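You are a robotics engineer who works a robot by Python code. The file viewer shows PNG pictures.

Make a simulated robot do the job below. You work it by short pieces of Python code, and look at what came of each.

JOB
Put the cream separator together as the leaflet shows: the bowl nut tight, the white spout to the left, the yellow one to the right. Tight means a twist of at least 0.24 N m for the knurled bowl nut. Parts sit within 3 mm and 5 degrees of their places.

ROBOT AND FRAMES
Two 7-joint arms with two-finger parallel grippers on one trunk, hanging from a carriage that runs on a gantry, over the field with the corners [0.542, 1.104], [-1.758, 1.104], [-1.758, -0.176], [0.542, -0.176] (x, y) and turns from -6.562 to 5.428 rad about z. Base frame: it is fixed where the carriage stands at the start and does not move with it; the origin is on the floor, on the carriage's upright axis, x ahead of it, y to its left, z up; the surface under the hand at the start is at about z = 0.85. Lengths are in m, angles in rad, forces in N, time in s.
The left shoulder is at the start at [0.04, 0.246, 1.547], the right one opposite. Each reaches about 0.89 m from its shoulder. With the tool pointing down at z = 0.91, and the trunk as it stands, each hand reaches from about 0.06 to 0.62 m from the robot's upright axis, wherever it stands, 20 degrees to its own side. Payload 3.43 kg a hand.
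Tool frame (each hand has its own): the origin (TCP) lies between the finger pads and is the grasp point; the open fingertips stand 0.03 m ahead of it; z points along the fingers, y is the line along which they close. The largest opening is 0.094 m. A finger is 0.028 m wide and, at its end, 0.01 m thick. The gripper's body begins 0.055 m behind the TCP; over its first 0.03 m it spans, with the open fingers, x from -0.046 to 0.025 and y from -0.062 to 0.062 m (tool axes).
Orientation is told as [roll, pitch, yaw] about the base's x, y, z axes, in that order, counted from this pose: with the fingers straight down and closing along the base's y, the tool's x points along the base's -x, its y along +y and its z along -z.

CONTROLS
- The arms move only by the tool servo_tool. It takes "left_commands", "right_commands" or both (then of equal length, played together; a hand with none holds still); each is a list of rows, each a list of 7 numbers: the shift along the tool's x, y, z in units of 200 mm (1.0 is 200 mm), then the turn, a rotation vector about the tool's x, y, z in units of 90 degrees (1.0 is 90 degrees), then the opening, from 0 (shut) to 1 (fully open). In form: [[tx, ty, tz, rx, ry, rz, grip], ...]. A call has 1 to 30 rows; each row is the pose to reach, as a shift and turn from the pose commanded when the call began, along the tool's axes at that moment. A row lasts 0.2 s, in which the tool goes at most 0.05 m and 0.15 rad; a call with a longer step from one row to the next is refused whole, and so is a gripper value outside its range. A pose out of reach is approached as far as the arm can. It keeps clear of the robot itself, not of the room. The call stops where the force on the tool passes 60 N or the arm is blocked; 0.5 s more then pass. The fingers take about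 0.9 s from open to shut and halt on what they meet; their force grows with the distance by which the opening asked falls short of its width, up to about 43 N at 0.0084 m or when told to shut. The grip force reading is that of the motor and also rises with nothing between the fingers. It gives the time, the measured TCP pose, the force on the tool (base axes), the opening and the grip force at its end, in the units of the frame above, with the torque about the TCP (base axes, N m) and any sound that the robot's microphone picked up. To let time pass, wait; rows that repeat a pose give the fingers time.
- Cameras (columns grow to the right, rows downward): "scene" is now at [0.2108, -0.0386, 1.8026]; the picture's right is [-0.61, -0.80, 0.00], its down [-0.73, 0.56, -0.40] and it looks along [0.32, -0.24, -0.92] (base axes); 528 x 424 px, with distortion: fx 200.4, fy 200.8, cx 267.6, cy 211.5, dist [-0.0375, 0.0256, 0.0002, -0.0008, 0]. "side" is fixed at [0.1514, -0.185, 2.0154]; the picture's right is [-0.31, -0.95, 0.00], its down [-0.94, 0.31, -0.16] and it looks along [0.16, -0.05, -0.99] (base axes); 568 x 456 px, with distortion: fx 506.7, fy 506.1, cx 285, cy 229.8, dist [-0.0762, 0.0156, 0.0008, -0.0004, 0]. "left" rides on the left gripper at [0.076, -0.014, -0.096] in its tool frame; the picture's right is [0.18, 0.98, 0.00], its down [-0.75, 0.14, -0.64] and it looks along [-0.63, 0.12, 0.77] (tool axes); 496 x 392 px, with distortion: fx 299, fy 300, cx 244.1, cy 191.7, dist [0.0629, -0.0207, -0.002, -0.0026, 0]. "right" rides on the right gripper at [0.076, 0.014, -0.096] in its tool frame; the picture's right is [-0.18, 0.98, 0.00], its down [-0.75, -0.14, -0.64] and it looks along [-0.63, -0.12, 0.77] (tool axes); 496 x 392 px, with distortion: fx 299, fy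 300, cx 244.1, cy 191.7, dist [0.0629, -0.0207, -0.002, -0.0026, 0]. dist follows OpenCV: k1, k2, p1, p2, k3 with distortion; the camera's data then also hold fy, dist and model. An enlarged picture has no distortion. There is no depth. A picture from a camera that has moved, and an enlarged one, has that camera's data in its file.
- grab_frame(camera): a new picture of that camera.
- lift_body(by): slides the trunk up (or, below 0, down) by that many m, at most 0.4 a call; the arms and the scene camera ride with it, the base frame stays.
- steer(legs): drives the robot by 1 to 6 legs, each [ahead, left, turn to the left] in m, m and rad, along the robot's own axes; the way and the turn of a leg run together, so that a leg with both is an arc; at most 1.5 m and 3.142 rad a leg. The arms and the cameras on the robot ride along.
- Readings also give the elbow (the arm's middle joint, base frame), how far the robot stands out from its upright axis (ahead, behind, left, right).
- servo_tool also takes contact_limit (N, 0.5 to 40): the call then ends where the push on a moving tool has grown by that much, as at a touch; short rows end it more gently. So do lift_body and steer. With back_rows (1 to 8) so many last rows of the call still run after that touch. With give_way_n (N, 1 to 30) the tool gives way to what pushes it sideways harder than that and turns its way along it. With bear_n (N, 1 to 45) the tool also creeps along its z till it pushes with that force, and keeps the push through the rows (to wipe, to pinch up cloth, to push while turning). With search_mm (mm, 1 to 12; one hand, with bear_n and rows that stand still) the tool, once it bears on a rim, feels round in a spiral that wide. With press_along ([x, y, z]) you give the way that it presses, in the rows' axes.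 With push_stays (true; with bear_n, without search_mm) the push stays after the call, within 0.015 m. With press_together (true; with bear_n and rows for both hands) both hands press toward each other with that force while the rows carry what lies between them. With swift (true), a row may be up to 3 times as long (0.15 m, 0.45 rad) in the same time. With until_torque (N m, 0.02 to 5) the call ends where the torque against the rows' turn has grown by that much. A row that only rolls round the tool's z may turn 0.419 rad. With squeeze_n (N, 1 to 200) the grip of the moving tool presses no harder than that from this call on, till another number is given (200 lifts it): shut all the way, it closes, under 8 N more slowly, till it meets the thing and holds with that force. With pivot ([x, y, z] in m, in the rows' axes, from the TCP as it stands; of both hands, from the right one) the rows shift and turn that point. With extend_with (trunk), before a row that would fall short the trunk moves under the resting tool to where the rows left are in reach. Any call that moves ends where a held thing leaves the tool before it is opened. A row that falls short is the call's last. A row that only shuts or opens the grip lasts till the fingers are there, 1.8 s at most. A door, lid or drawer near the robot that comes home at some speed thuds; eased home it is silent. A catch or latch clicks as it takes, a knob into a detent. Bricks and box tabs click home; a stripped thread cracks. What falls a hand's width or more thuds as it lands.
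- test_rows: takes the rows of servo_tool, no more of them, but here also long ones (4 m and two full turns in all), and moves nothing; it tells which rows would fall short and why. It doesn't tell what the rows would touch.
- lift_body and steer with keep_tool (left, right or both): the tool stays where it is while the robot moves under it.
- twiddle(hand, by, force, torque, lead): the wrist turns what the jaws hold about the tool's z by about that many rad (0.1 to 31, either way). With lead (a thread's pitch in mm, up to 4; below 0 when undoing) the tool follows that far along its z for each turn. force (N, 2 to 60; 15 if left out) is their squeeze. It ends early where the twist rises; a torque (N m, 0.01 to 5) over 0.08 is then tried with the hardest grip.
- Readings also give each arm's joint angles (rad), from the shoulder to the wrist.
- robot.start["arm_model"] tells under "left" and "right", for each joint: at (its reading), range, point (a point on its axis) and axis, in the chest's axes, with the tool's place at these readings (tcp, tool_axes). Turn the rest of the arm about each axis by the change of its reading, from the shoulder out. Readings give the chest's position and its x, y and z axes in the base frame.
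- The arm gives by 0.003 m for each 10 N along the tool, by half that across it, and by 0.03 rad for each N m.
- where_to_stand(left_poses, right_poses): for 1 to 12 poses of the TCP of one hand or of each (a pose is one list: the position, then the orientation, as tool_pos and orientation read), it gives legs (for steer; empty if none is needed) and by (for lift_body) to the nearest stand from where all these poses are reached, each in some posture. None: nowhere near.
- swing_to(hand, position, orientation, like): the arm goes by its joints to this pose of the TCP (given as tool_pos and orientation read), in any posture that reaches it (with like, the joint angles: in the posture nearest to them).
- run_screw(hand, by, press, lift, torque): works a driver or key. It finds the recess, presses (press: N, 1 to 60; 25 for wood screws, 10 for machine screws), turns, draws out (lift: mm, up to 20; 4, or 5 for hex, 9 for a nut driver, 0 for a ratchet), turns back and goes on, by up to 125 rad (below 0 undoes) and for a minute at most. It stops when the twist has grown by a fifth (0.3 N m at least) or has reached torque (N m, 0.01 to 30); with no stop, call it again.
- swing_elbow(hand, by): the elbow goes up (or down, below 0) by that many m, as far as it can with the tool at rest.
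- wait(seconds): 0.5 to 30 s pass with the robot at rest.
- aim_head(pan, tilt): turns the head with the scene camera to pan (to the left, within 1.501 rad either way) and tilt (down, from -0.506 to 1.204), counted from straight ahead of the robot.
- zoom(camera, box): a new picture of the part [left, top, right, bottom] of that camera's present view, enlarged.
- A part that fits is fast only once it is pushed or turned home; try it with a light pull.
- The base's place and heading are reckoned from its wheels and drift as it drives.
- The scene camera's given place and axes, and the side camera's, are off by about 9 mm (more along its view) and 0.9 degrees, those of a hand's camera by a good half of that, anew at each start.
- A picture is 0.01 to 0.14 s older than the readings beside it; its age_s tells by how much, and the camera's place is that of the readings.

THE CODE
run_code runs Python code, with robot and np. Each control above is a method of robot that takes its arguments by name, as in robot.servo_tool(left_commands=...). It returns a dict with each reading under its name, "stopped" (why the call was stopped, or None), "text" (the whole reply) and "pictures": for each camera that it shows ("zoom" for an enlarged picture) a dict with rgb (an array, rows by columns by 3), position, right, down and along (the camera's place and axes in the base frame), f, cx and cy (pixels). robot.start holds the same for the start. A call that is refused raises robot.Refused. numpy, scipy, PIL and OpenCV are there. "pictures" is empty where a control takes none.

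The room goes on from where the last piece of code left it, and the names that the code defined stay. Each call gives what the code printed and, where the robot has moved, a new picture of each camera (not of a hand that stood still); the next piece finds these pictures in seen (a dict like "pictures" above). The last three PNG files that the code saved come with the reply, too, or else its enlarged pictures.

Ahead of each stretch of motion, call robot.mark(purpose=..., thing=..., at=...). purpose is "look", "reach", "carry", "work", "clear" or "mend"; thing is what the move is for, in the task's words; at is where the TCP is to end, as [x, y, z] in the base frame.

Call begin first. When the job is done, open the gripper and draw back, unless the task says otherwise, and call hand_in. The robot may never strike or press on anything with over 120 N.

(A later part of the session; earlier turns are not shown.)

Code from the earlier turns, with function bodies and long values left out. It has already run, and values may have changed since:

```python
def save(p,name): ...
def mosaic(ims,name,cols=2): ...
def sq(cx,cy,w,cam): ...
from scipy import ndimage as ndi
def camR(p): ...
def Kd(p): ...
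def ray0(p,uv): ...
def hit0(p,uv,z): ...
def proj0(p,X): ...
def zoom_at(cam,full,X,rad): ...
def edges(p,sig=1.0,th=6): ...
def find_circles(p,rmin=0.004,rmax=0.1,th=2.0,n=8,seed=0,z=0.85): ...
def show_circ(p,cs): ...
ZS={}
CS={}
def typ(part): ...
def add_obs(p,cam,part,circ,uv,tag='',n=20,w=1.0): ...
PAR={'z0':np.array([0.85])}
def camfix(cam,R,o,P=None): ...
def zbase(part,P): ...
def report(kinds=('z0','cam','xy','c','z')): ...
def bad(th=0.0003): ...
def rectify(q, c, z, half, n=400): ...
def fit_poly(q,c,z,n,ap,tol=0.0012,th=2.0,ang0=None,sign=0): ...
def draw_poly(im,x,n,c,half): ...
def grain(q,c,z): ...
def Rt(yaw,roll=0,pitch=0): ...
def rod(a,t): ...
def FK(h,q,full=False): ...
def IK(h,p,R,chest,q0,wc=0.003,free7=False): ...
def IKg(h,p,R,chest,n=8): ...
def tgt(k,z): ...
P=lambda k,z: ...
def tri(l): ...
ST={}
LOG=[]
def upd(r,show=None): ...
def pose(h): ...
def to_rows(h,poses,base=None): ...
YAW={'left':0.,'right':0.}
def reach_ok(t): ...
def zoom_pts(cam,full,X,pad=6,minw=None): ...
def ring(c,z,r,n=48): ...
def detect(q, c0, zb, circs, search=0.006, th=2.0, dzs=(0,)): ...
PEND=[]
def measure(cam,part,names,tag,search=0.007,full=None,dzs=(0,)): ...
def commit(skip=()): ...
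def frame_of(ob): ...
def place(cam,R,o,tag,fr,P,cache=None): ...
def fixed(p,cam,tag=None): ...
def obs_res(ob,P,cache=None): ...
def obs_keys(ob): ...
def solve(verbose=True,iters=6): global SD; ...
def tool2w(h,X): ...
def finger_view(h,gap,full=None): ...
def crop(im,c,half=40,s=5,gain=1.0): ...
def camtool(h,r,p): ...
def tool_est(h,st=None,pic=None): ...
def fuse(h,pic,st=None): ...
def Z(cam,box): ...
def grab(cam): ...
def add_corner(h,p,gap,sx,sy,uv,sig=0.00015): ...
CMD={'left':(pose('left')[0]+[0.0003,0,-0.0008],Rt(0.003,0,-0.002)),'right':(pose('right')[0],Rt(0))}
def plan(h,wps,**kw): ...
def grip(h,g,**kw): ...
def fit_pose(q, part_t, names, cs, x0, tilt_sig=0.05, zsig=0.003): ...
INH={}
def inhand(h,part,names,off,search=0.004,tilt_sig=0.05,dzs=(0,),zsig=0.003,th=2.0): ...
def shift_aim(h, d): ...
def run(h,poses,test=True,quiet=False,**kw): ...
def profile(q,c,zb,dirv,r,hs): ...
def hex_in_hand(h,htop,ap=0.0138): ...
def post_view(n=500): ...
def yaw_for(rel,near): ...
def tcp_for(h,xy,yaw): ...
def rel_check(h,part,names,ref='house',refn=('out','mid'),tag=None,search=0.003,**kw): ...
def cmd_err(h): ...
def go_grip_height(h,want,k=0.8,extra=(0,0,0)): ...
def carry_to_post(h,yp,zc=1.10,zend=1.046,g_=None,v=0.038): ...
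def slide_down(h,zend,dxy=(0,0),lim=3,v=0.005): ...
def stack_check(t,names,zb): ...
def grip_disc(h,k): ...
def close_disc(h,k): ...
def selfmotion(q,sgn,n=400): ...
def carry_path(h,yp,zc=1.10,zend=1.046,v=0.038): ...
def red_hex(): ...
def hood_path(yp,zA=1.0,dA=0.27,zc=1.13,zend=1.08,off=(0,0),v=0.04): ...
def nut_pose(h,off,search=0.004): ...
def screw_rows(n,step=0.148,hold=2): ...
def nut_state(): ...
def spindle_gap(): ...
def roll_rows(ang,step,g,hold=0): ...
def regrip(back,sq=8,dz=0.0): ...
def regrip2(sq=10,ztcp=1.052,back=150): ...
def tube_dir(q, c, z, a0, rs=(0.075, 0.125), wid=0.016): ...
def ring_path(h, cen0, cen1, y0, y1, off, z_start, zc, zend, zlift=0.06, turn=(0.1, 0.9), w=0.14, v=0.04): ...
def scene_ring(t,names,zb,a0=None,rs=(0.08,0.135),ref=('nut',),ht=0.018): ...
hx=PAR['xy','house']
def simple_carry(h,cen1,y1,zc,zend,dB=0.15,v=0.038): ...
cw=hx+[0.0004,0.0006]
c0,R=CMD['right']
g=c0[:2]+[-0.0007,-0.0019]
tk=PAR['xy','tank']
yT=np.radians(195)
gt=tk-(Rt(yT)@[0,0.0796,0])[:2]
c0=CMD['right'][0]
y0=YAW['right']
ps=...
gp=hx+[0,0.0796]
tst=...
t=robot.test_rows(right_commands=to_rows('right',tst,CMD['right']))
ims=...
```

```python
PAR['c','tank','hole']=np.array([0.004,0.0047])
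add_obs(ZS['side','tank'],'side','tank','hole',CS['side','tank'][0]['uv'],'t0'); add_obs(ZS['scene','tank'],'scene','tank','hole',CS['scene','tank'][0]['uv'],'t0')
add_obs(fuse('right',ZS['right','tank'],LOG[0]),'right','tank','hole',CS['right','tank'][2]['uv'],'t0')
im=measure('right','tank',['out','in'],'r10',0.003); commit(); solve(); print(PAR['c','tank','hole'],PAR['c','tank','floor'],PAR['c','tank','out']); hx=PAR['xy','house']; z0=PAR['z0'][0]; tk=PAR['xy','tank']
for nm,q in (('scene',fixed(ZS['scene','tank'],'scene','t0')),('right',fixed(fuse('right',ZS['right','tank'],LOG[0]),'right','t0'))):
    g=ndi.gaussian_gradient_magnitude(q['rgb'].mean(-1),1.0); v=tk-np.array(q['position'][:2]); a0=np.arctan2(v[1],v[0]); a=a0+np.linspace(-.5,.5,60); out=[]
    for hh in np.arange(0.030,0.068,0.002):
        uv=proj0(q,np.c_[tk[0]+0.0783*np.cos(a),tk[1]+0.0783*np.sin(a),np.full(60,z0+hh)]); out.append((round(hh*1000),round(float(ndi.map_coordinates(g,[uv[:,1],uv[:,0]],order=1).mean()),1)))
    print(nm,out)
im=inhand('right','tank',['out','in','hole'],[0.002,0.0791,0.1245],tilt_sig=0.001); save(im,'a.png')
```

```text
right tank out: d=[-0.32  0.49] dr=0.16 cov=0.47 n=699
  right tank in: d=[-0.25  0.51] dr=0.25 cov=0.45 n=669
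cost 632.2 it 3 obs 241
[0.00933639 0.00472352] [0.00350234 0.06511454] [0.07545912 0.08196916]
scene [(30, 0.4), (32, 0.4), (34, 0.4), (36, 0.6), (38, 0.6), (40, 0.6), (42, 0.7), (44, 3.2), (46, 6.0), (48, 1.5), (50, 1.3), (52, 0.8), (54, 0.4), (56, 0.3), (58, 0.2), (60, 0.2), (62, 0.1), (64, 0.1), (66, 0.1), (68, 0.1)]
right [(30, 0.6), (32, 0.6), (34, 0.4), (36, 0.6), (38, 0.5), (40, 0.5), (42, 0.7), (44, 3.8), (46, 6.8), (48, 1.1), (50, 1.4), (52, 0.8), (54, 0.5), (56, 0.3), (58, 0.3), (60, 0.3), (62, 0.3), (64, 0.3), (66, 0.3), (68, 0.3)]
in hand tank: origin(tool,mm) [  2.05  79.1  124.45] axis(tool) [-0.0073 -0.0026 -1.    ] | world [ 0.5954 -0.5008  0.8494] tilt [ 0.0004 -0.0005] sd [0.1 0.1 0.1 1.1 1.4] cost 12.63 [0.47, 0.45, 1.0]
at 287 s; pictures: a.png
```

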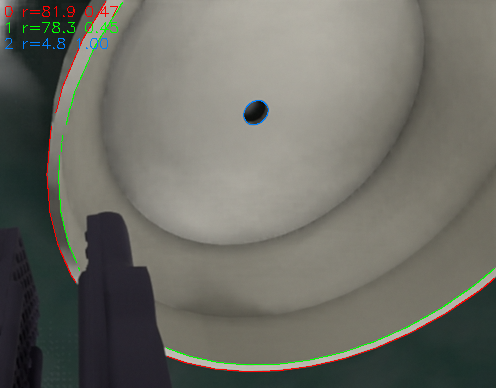

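```python
I=INH['right']; d=I['tool'][1]@(I['o']-np.array([0,0.0796,0.0825])); c0,R=CMD['right']; d[:2]*=0.7; d[2]=z0+0.0825-c0[2]
r=run('right',plan('right',[(c0+d*[1,1,0.4],(0.001,0.004,yT),0.19),(c0+d,(0.001,0.004,yT),0.19)],v=0.015,ease=1,blend=0.01)); cmd_err('right')
assert r['right_force'][2]<4
grip('right',0.0)
im=inhand('right','tank',['out','in','hole'],[0,0.0796,0.0825],tilt_sig=0.05); save(im,'a.png')
cy=hx+[0.0003,-0.0006]; ps=simple_carry('right',cy,np.pi,1.145,1.13,dB=0.17,v=0.035); run('right',ps,test='only')
for p,R,g in ps: print(p.round(3),(p+R@INH['right']['o']).round(3))
```

```text
t 288.6 stop: None | pos [0.5742, -0.4231, 0.9297] ori [0.004, -0.001, -2.881] F [0.7, 0.0, -0.4] M [0.0, -0.02, -0.01] gap 0.0177 gf 0.0 q [ 1.18  0.45 -2.16  1.11 -0.74 -0.02 -1.06] chest [0.0929, -0.1681, 1.5431]
   measured - aim (mm) [-1.8  0.8 -1.9]
t 289.1 stop: None | pos [0.5745, -0.4246, 0.9298] ori [0.004, -0.001, -2.881] F [0.9, -0.4, 0.5] M [0.04, 0.06, 0.02] gap 0.0019 gf 42.7 q [ 1.18  0.45 -2.16  1.11 -0.74 -0.02 -1.06] chest [0.0929, -0.1681, 1.5431]
   extra: {'right_mean force': [0.33, -0.33, 0.12]}
in hand tank: origin(tool,mm) [ 1.64 79.1  81.61] axis(tool) [-0.0013  0.0028 -1.    ] | world [ 0.5965 -0.501   0.8489] tilt [-0.0009 -0.0012] sd [0.1 0.1 0.1 1.2 2. ] cost 7.69 [0.3, 0.3, 0.98]
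19 every row is in reach
[ 0.576 -0.424  0.94 ] [ 0.598 -0.5    0.859]
[ 0.576 -0.424  0.958] [ 0.598 -0.5    0.876]
[ 0.575 -0.423  0.984] [ 0.596 -0.499  0.902]
[ 0.571 -0.42   1.018] [ 0.59  -0.497  0.937]
[ 0.568 -0.418  1.053] [ 0.585 -0.495  0.971]
[ 0.559 -0.411  1.085] [ 0.573 -0.489  1.003]
[ 0.537 -0.394  1.104] [ 0.549 -0.472  1.023]
[ 0.511 -0.373  1.114] [ 0.52  -0.452  1.032]
[ 0.484 -0.353  1.123] [ 0.491 -0.432  1.042]
[ 0.458 -0.333  1.133] [ 0.462 -0.412  1.051]
[ 0.431 -0.312  1.141] [ 0.433 -0.391  1.06 ]
[ 0.404 -0.291  1.145] [ 0.405 -0.37   1.063]
[ 0.376 -0.27   1.145] [ 0.378 -0.349  1.063]
[ 0.349 -0.248  1.145] [ 0.35  -0.328  1.063]
[ 0.321 -0.227  1.145] [ 0.323 -0.306  1.063]
[ 0.301 -0.211  1.145] [ 0.302 -0.29   1.063]
[ 0.289 -0.202  1.139] [ 0.291 -0.282  1.057]
[ 0.289 -0.202  1.13 ] [ 0.291 -0.281  1.048]
[ 0.289 -0.202  1.13 ] [ 0.291 -0.281  1.048]
at 289 s; pictures: scene, right, side, a.png
```

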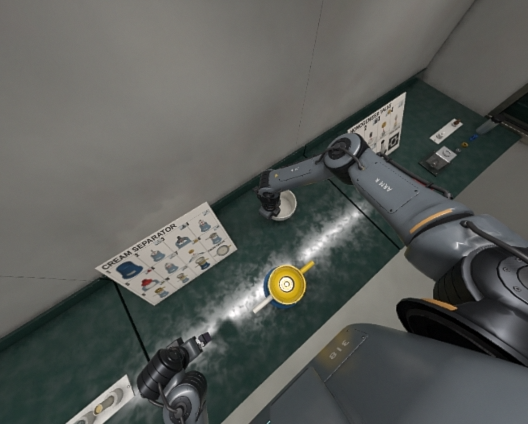

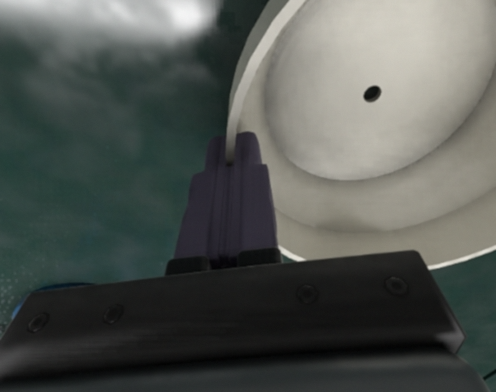

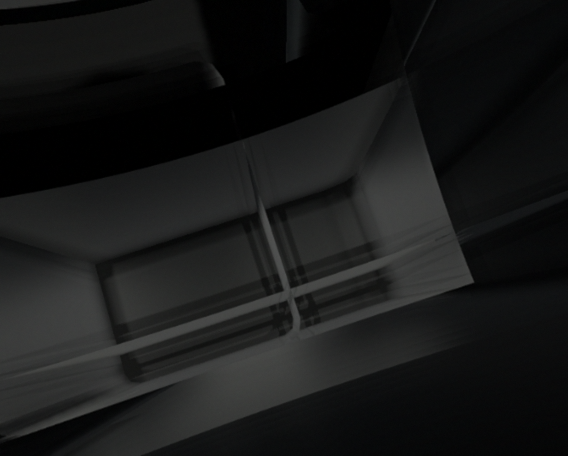

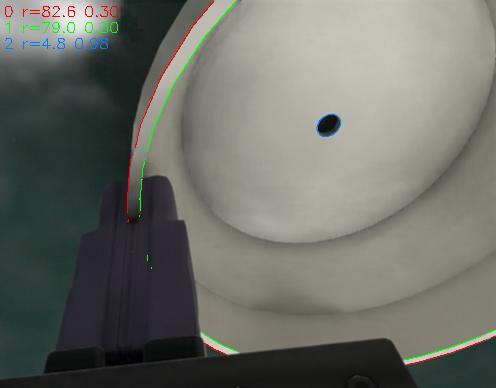

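```python
robot.mark(purpose='carry',thing='tank',at=[float(cy[0]),float(cy[1]+0.079),1.115])
ps=simple_carry('right',cy,np.pi,1.153,1.1379,dB=0.17,v=0.035)[:-1]
r=run('right',ps); cmd_err('right')
ims=[inhand('right','tank',['out','in','hole'],INH['right']['o'],tilt_sig=0.05,dzs=(0,-0.002,-0.004))]
def scene_tank(zb):
    fs=grab('scene'); p=zoom_pts('scene',fs,ring(hx,zb+0.05,0.10)); q=fixed(p,'scene'); names=['out','in','hole']
    cs=detect(q,hx,zb,[PAR['c','tank',n] for n in names],0.005); c3=detect(q,hx,z0,[PAR['c','house','fl']],0.003)
    print('tank centre - map',[((k['c']-hx)*1000).round(2).tolist() for k in cs+c3],[round((k['r']-PAR['c','tank',n][1])*1000,2) for k,n in zip(cs,names)],[round(k['cov'],2) for k in cs+c3])
    return show_circ(p,cs+c3)
ims.append(scene_tank(INH['right']['x'][2])); ims.append(grab('right')); mosaic(ims,'a.png',3)
```

```text
t 293.3 stop: None | pos [0.2896, -0.2025, 1.1365] ori [0.0, -0.001, 3.14] F [-0.3, 0.4, -0.7] M [0.1, 0.02, -0.03] gap 0.0011 gf 43.0 q [ 1.51  0.03 -2.1   2.26 -1.18 -0.38  0.6 ] chest [0.0918, -0.1674, 1.5474]
   measured - aim (mm) [ 0.6 -0.1 -1.5]
in hand tank: origin(tool,mm) [ 1.66 79.04 81.83] axis(tool) [-0.0011  0.0042 -1.    ] | world [ 0.2914 -0.2818  1.055 ] tilt [0.0039 0.0005] sd [0.1 0.1 0.1 1.4 1.8] cost 7.15 [0.25, 0.33, 0.98]
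tank centre - map [[1.36, -1.98], [1.42, -1.99], [1.39, -1.8], [1.21, -3.37]] [np.float64(0.01), np.float64(0.08), np.float64(0.1)] [0.63, 0.58, 0.68, 0.37]
at 293 s; pictures: scene, right, side, a.png
```

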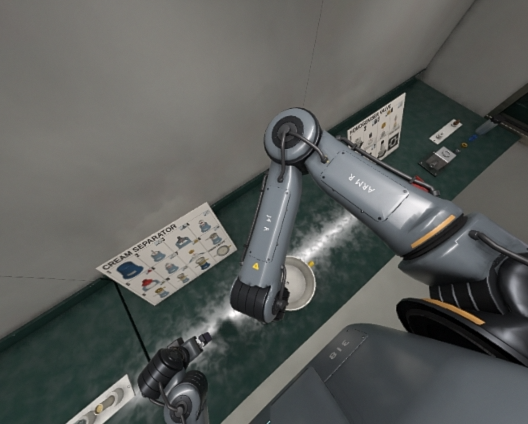

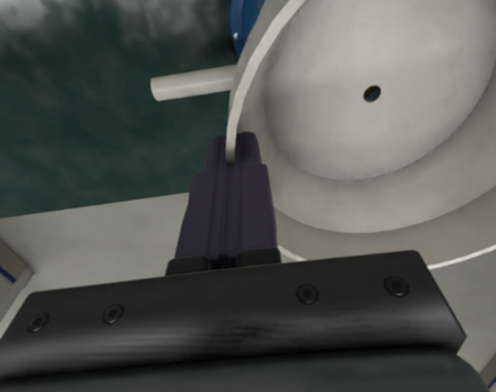

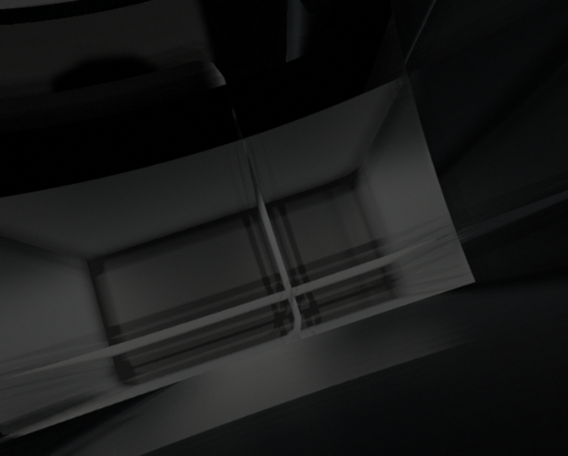

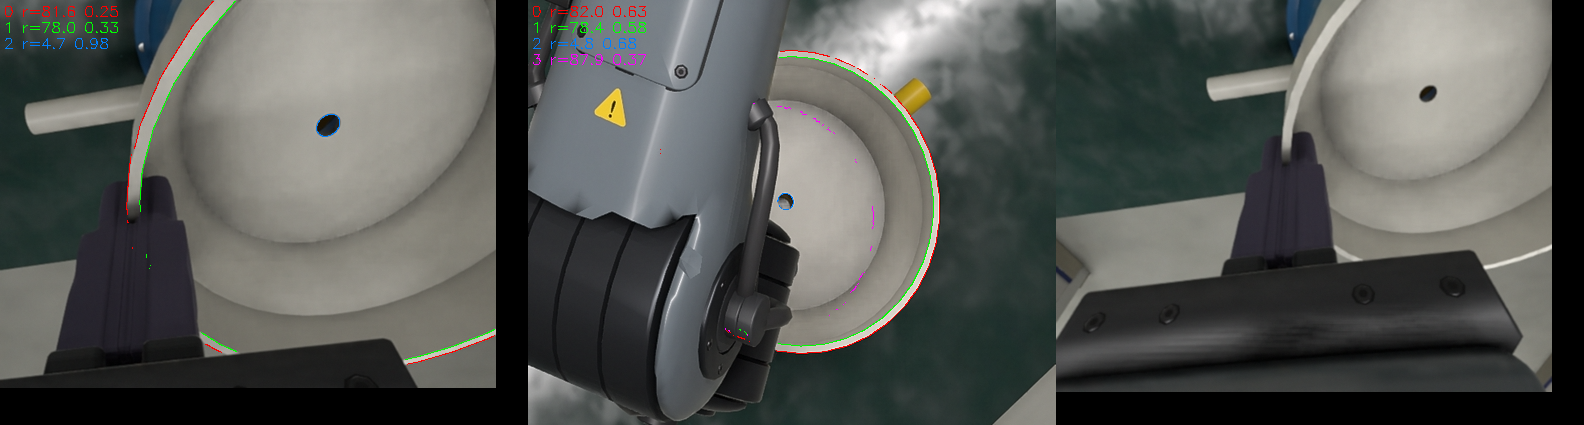

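```python
robot.mark(purpose='work',thing='tank into the yellow spout',at=[float(cy[0]),float(cy[1]+0.079),1.115])
c0,R=CMD['right']; g=c0[:2]+[-0.0007,0.0006]
r=run('right',[(np.r_[g,zz],R,0.0) for zz in np.arange(c0[2]-0.003,1.107,-0.003)],contact_limit=6); cmd_err('right')
ims=[inhand('right','tank',['out','in','hole'],INH['right']['o'],tilt_sig=0.05)]
ims.append(scene_tank(INH['right']['x'][2])); ims.append(grab('right')); mosaic(ims,'a.png',3)
```

```text
t 295.8 stop: stopped in row 10 (right hand): the force on the tool changed by as much as was asked; the commanded pose now lies on the row's line, as far along as the tool got | pos [0.2887, -0.2013, 1.115] ori [0.0, -0.001, 3.142] F [0.0, -0.6, -1.2] M [0.13, 0.02, -0.01] gap 0.0011 gf 42.9 q [ 1.46  0.02 -2.14  2.2  -1.16 -0.42  0.55] chest [0.0918, -0.1673, 1.5473]
   measured - aim (mm) [0.4 0.5 0. ]
in hand tank: origin(tool,mm) [ 1.81 79.07 81.65] axis(tool) [-0.0012  0.0039 -1.    ] | world [ 0.2907 -0.2804  1.0335] tilt [ 0.0031 -0.0002] sd [0.1 0.1 0.1 1.6 1.9] cost 7.9 [0.23, 0.28, 0.98]
tank centre - map [[0.6, 0.51], [0.67, 0.49], [0.48, 0.45], [-3.11, -2.08]] [np.float64(-0.04), np.float64(0.01), np.float64(0.23)] [0.63, 0.6, 0.63, 0.35]
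at 296 s; pictures: scene, right, side, a.png
```

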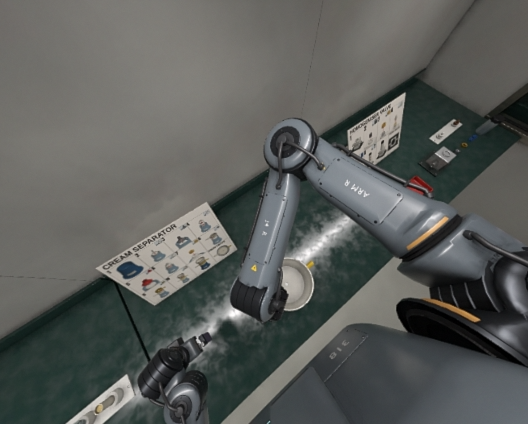

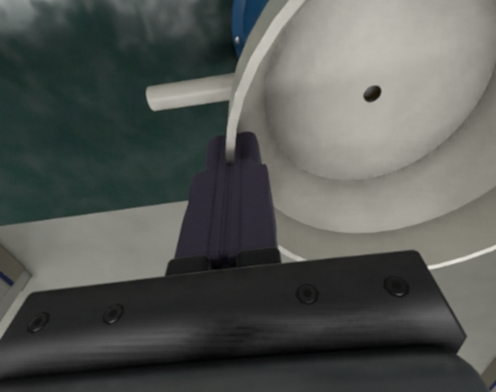

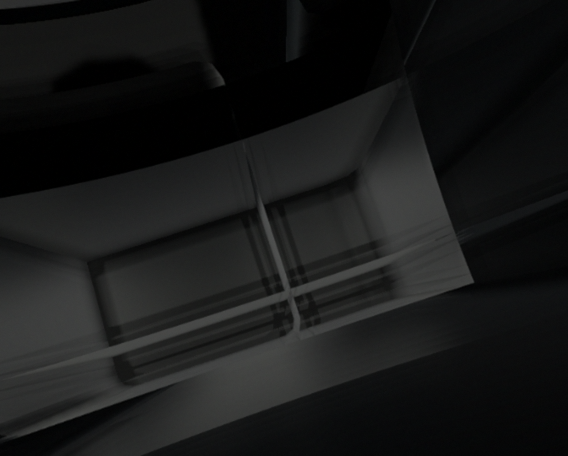

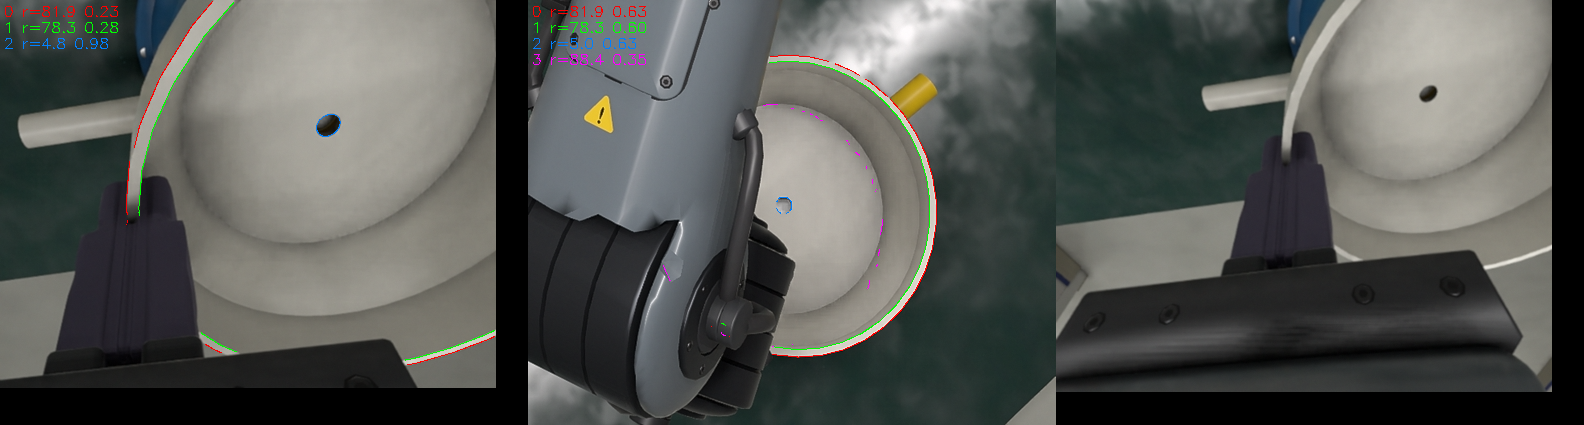

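```python
robot.mark(purpose='clear',thing='tank',at=[0.48,-0.29,1.14])
grip('right',0.2)
c0=CMD['right'][0]; y0=YAW['right']
r=run('right',plan('right',[((c0[0],c0[1],1.162),y0,0.2),((0.39,-0.21,1.16),y0,0.25),((0.48,-0.29,1.14),y0,1.0)],blend=[0.012,0.04],ease=3,v=0.035)+[(np.array([0.48,-0.29,1.14]),Rt(y0),1.0)]*2)
fs=grab('scene'); p=zoom_pts('scene',fs,ring(hx,1.05,0.16)); q=fixed(p,'scene')
ims=[scene_tank(1.0335),p,grab('right'),Z('right',[80,0,420,270])]
p1=zoom_pts('scene',fs,ring(hx+[0,0.12],0.987,0.05)); p2=zoom_pts('scene',fs,ring(hx+[0,-0.12],1.02,0.05))
print('white pipe',tube_dir(fixed(p1,'scene'),hx+[0.0004,0.0006],0.9692+0.018,np.pi/2,(0.095,0.135)),'yellow pipe',tube_dir(fixed(p2,'scene'),hx+[0.0003,-0.0007],1.0012+0.018,-np.pi/2,(0.116,0.123)))
mosaic(ims,'a.png')
```

```text
t 296.6 stop: None | pos [0.2886, -0.2013, 1.115] ori [0.0, -0.001, 3.142] F [0.3, -0.6, 0.2] M [0.01, -0.01, -0.02] gap 0.0194 gf 0.0 q [ 1.46  0.02 -2.14  2.2  -1.16 -0.42  0.55] chest [0.0918, -0.1673, 1.5474]
   extra: {'right_mean force': [0.27, 0.18, -0.46]}
t 299.2 stop: None | pos [0.4819, -0.2901, 1.1391] ori [0.005, -0.003, -3.141] F [0.5, 0.6, -0.1] M [-0.01, 0.02, -0.02] gap 0.0937 gf 0.0 q [ 1.64  0.44 -2.13  1.94 -1.05 -0.13 -0.12] chest [0.0918, -0.1673, 1.547]
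   extra: {'right_mean force': [-0.14, 0.08, 0.15]}
tank centre - map [[0.41, 0.62], [0.43, 0.59], [0.82, 1.05], [0.73, -0.04]] [np.float64(-0.05), np.float64(-0.04), np.float64(0.0)] [1.0, 1.0, 0.73, 0.53]
white pipe (np.float64(90.19), np.float64(90.03), np.float64(18.0), 12) yellow pipe (np.float64(-89.95), np.float64(-88.39), np.float64(17.8), 12)
at 299 s; pictures: scene, right, side, a.png
```

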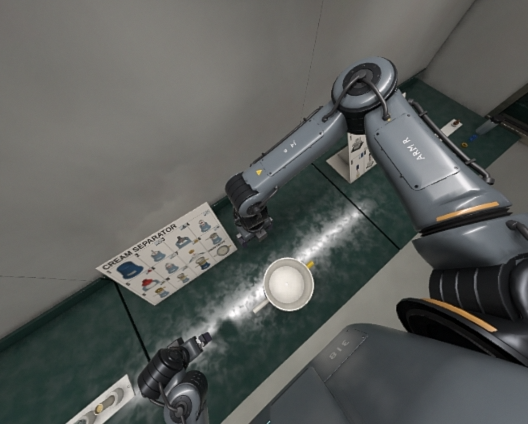

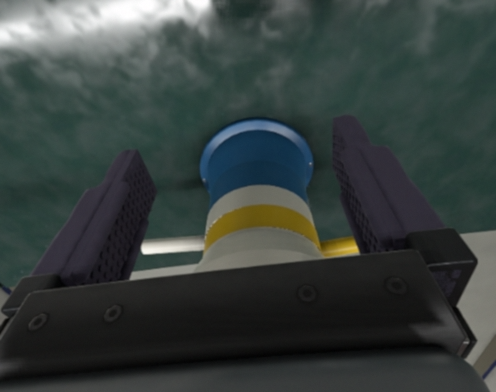

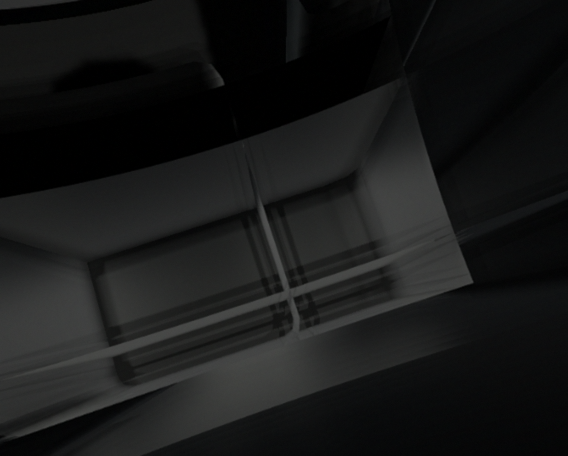

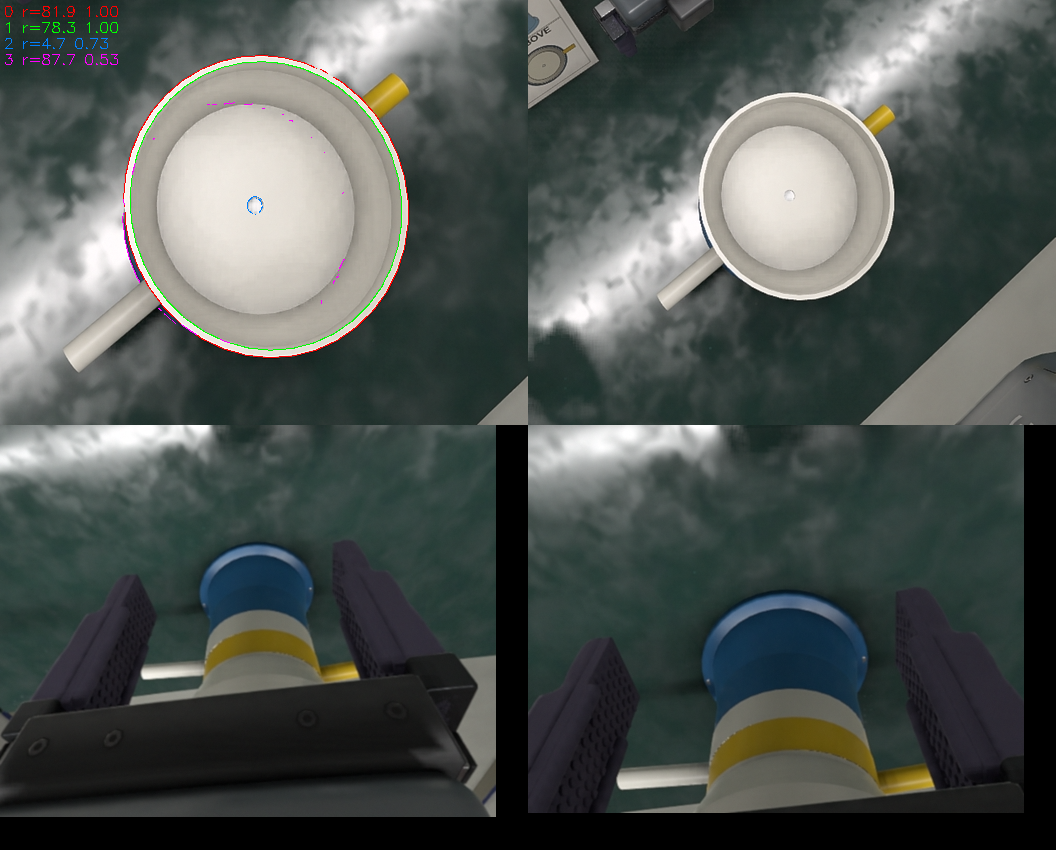

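```python
ks=set()
for l in LOG: ks|={k for k in l if k not in robot.start and 'stopped in' not in k}
print(ks)
print([ln for l in LOG for ln in l['text'].split('\n') if any(w in ln.lower() for w in('sound','crack','thud','click','heard'))])
print(ST['left_finger_gap'],ST['right_finger_gap'])
```

```text
{'right_mean force', 'strokes', 'left_mean force', 'fingers rolled', 'cut short', "right joints allow a turn about the tool's z of", "left joints allow a turn about the tool's z of"}
[]
0.0939 0.0937
at 299 s; pictures: none, as the robot has not moved
```

Request:
hand_in()

```text
Handed in.
```

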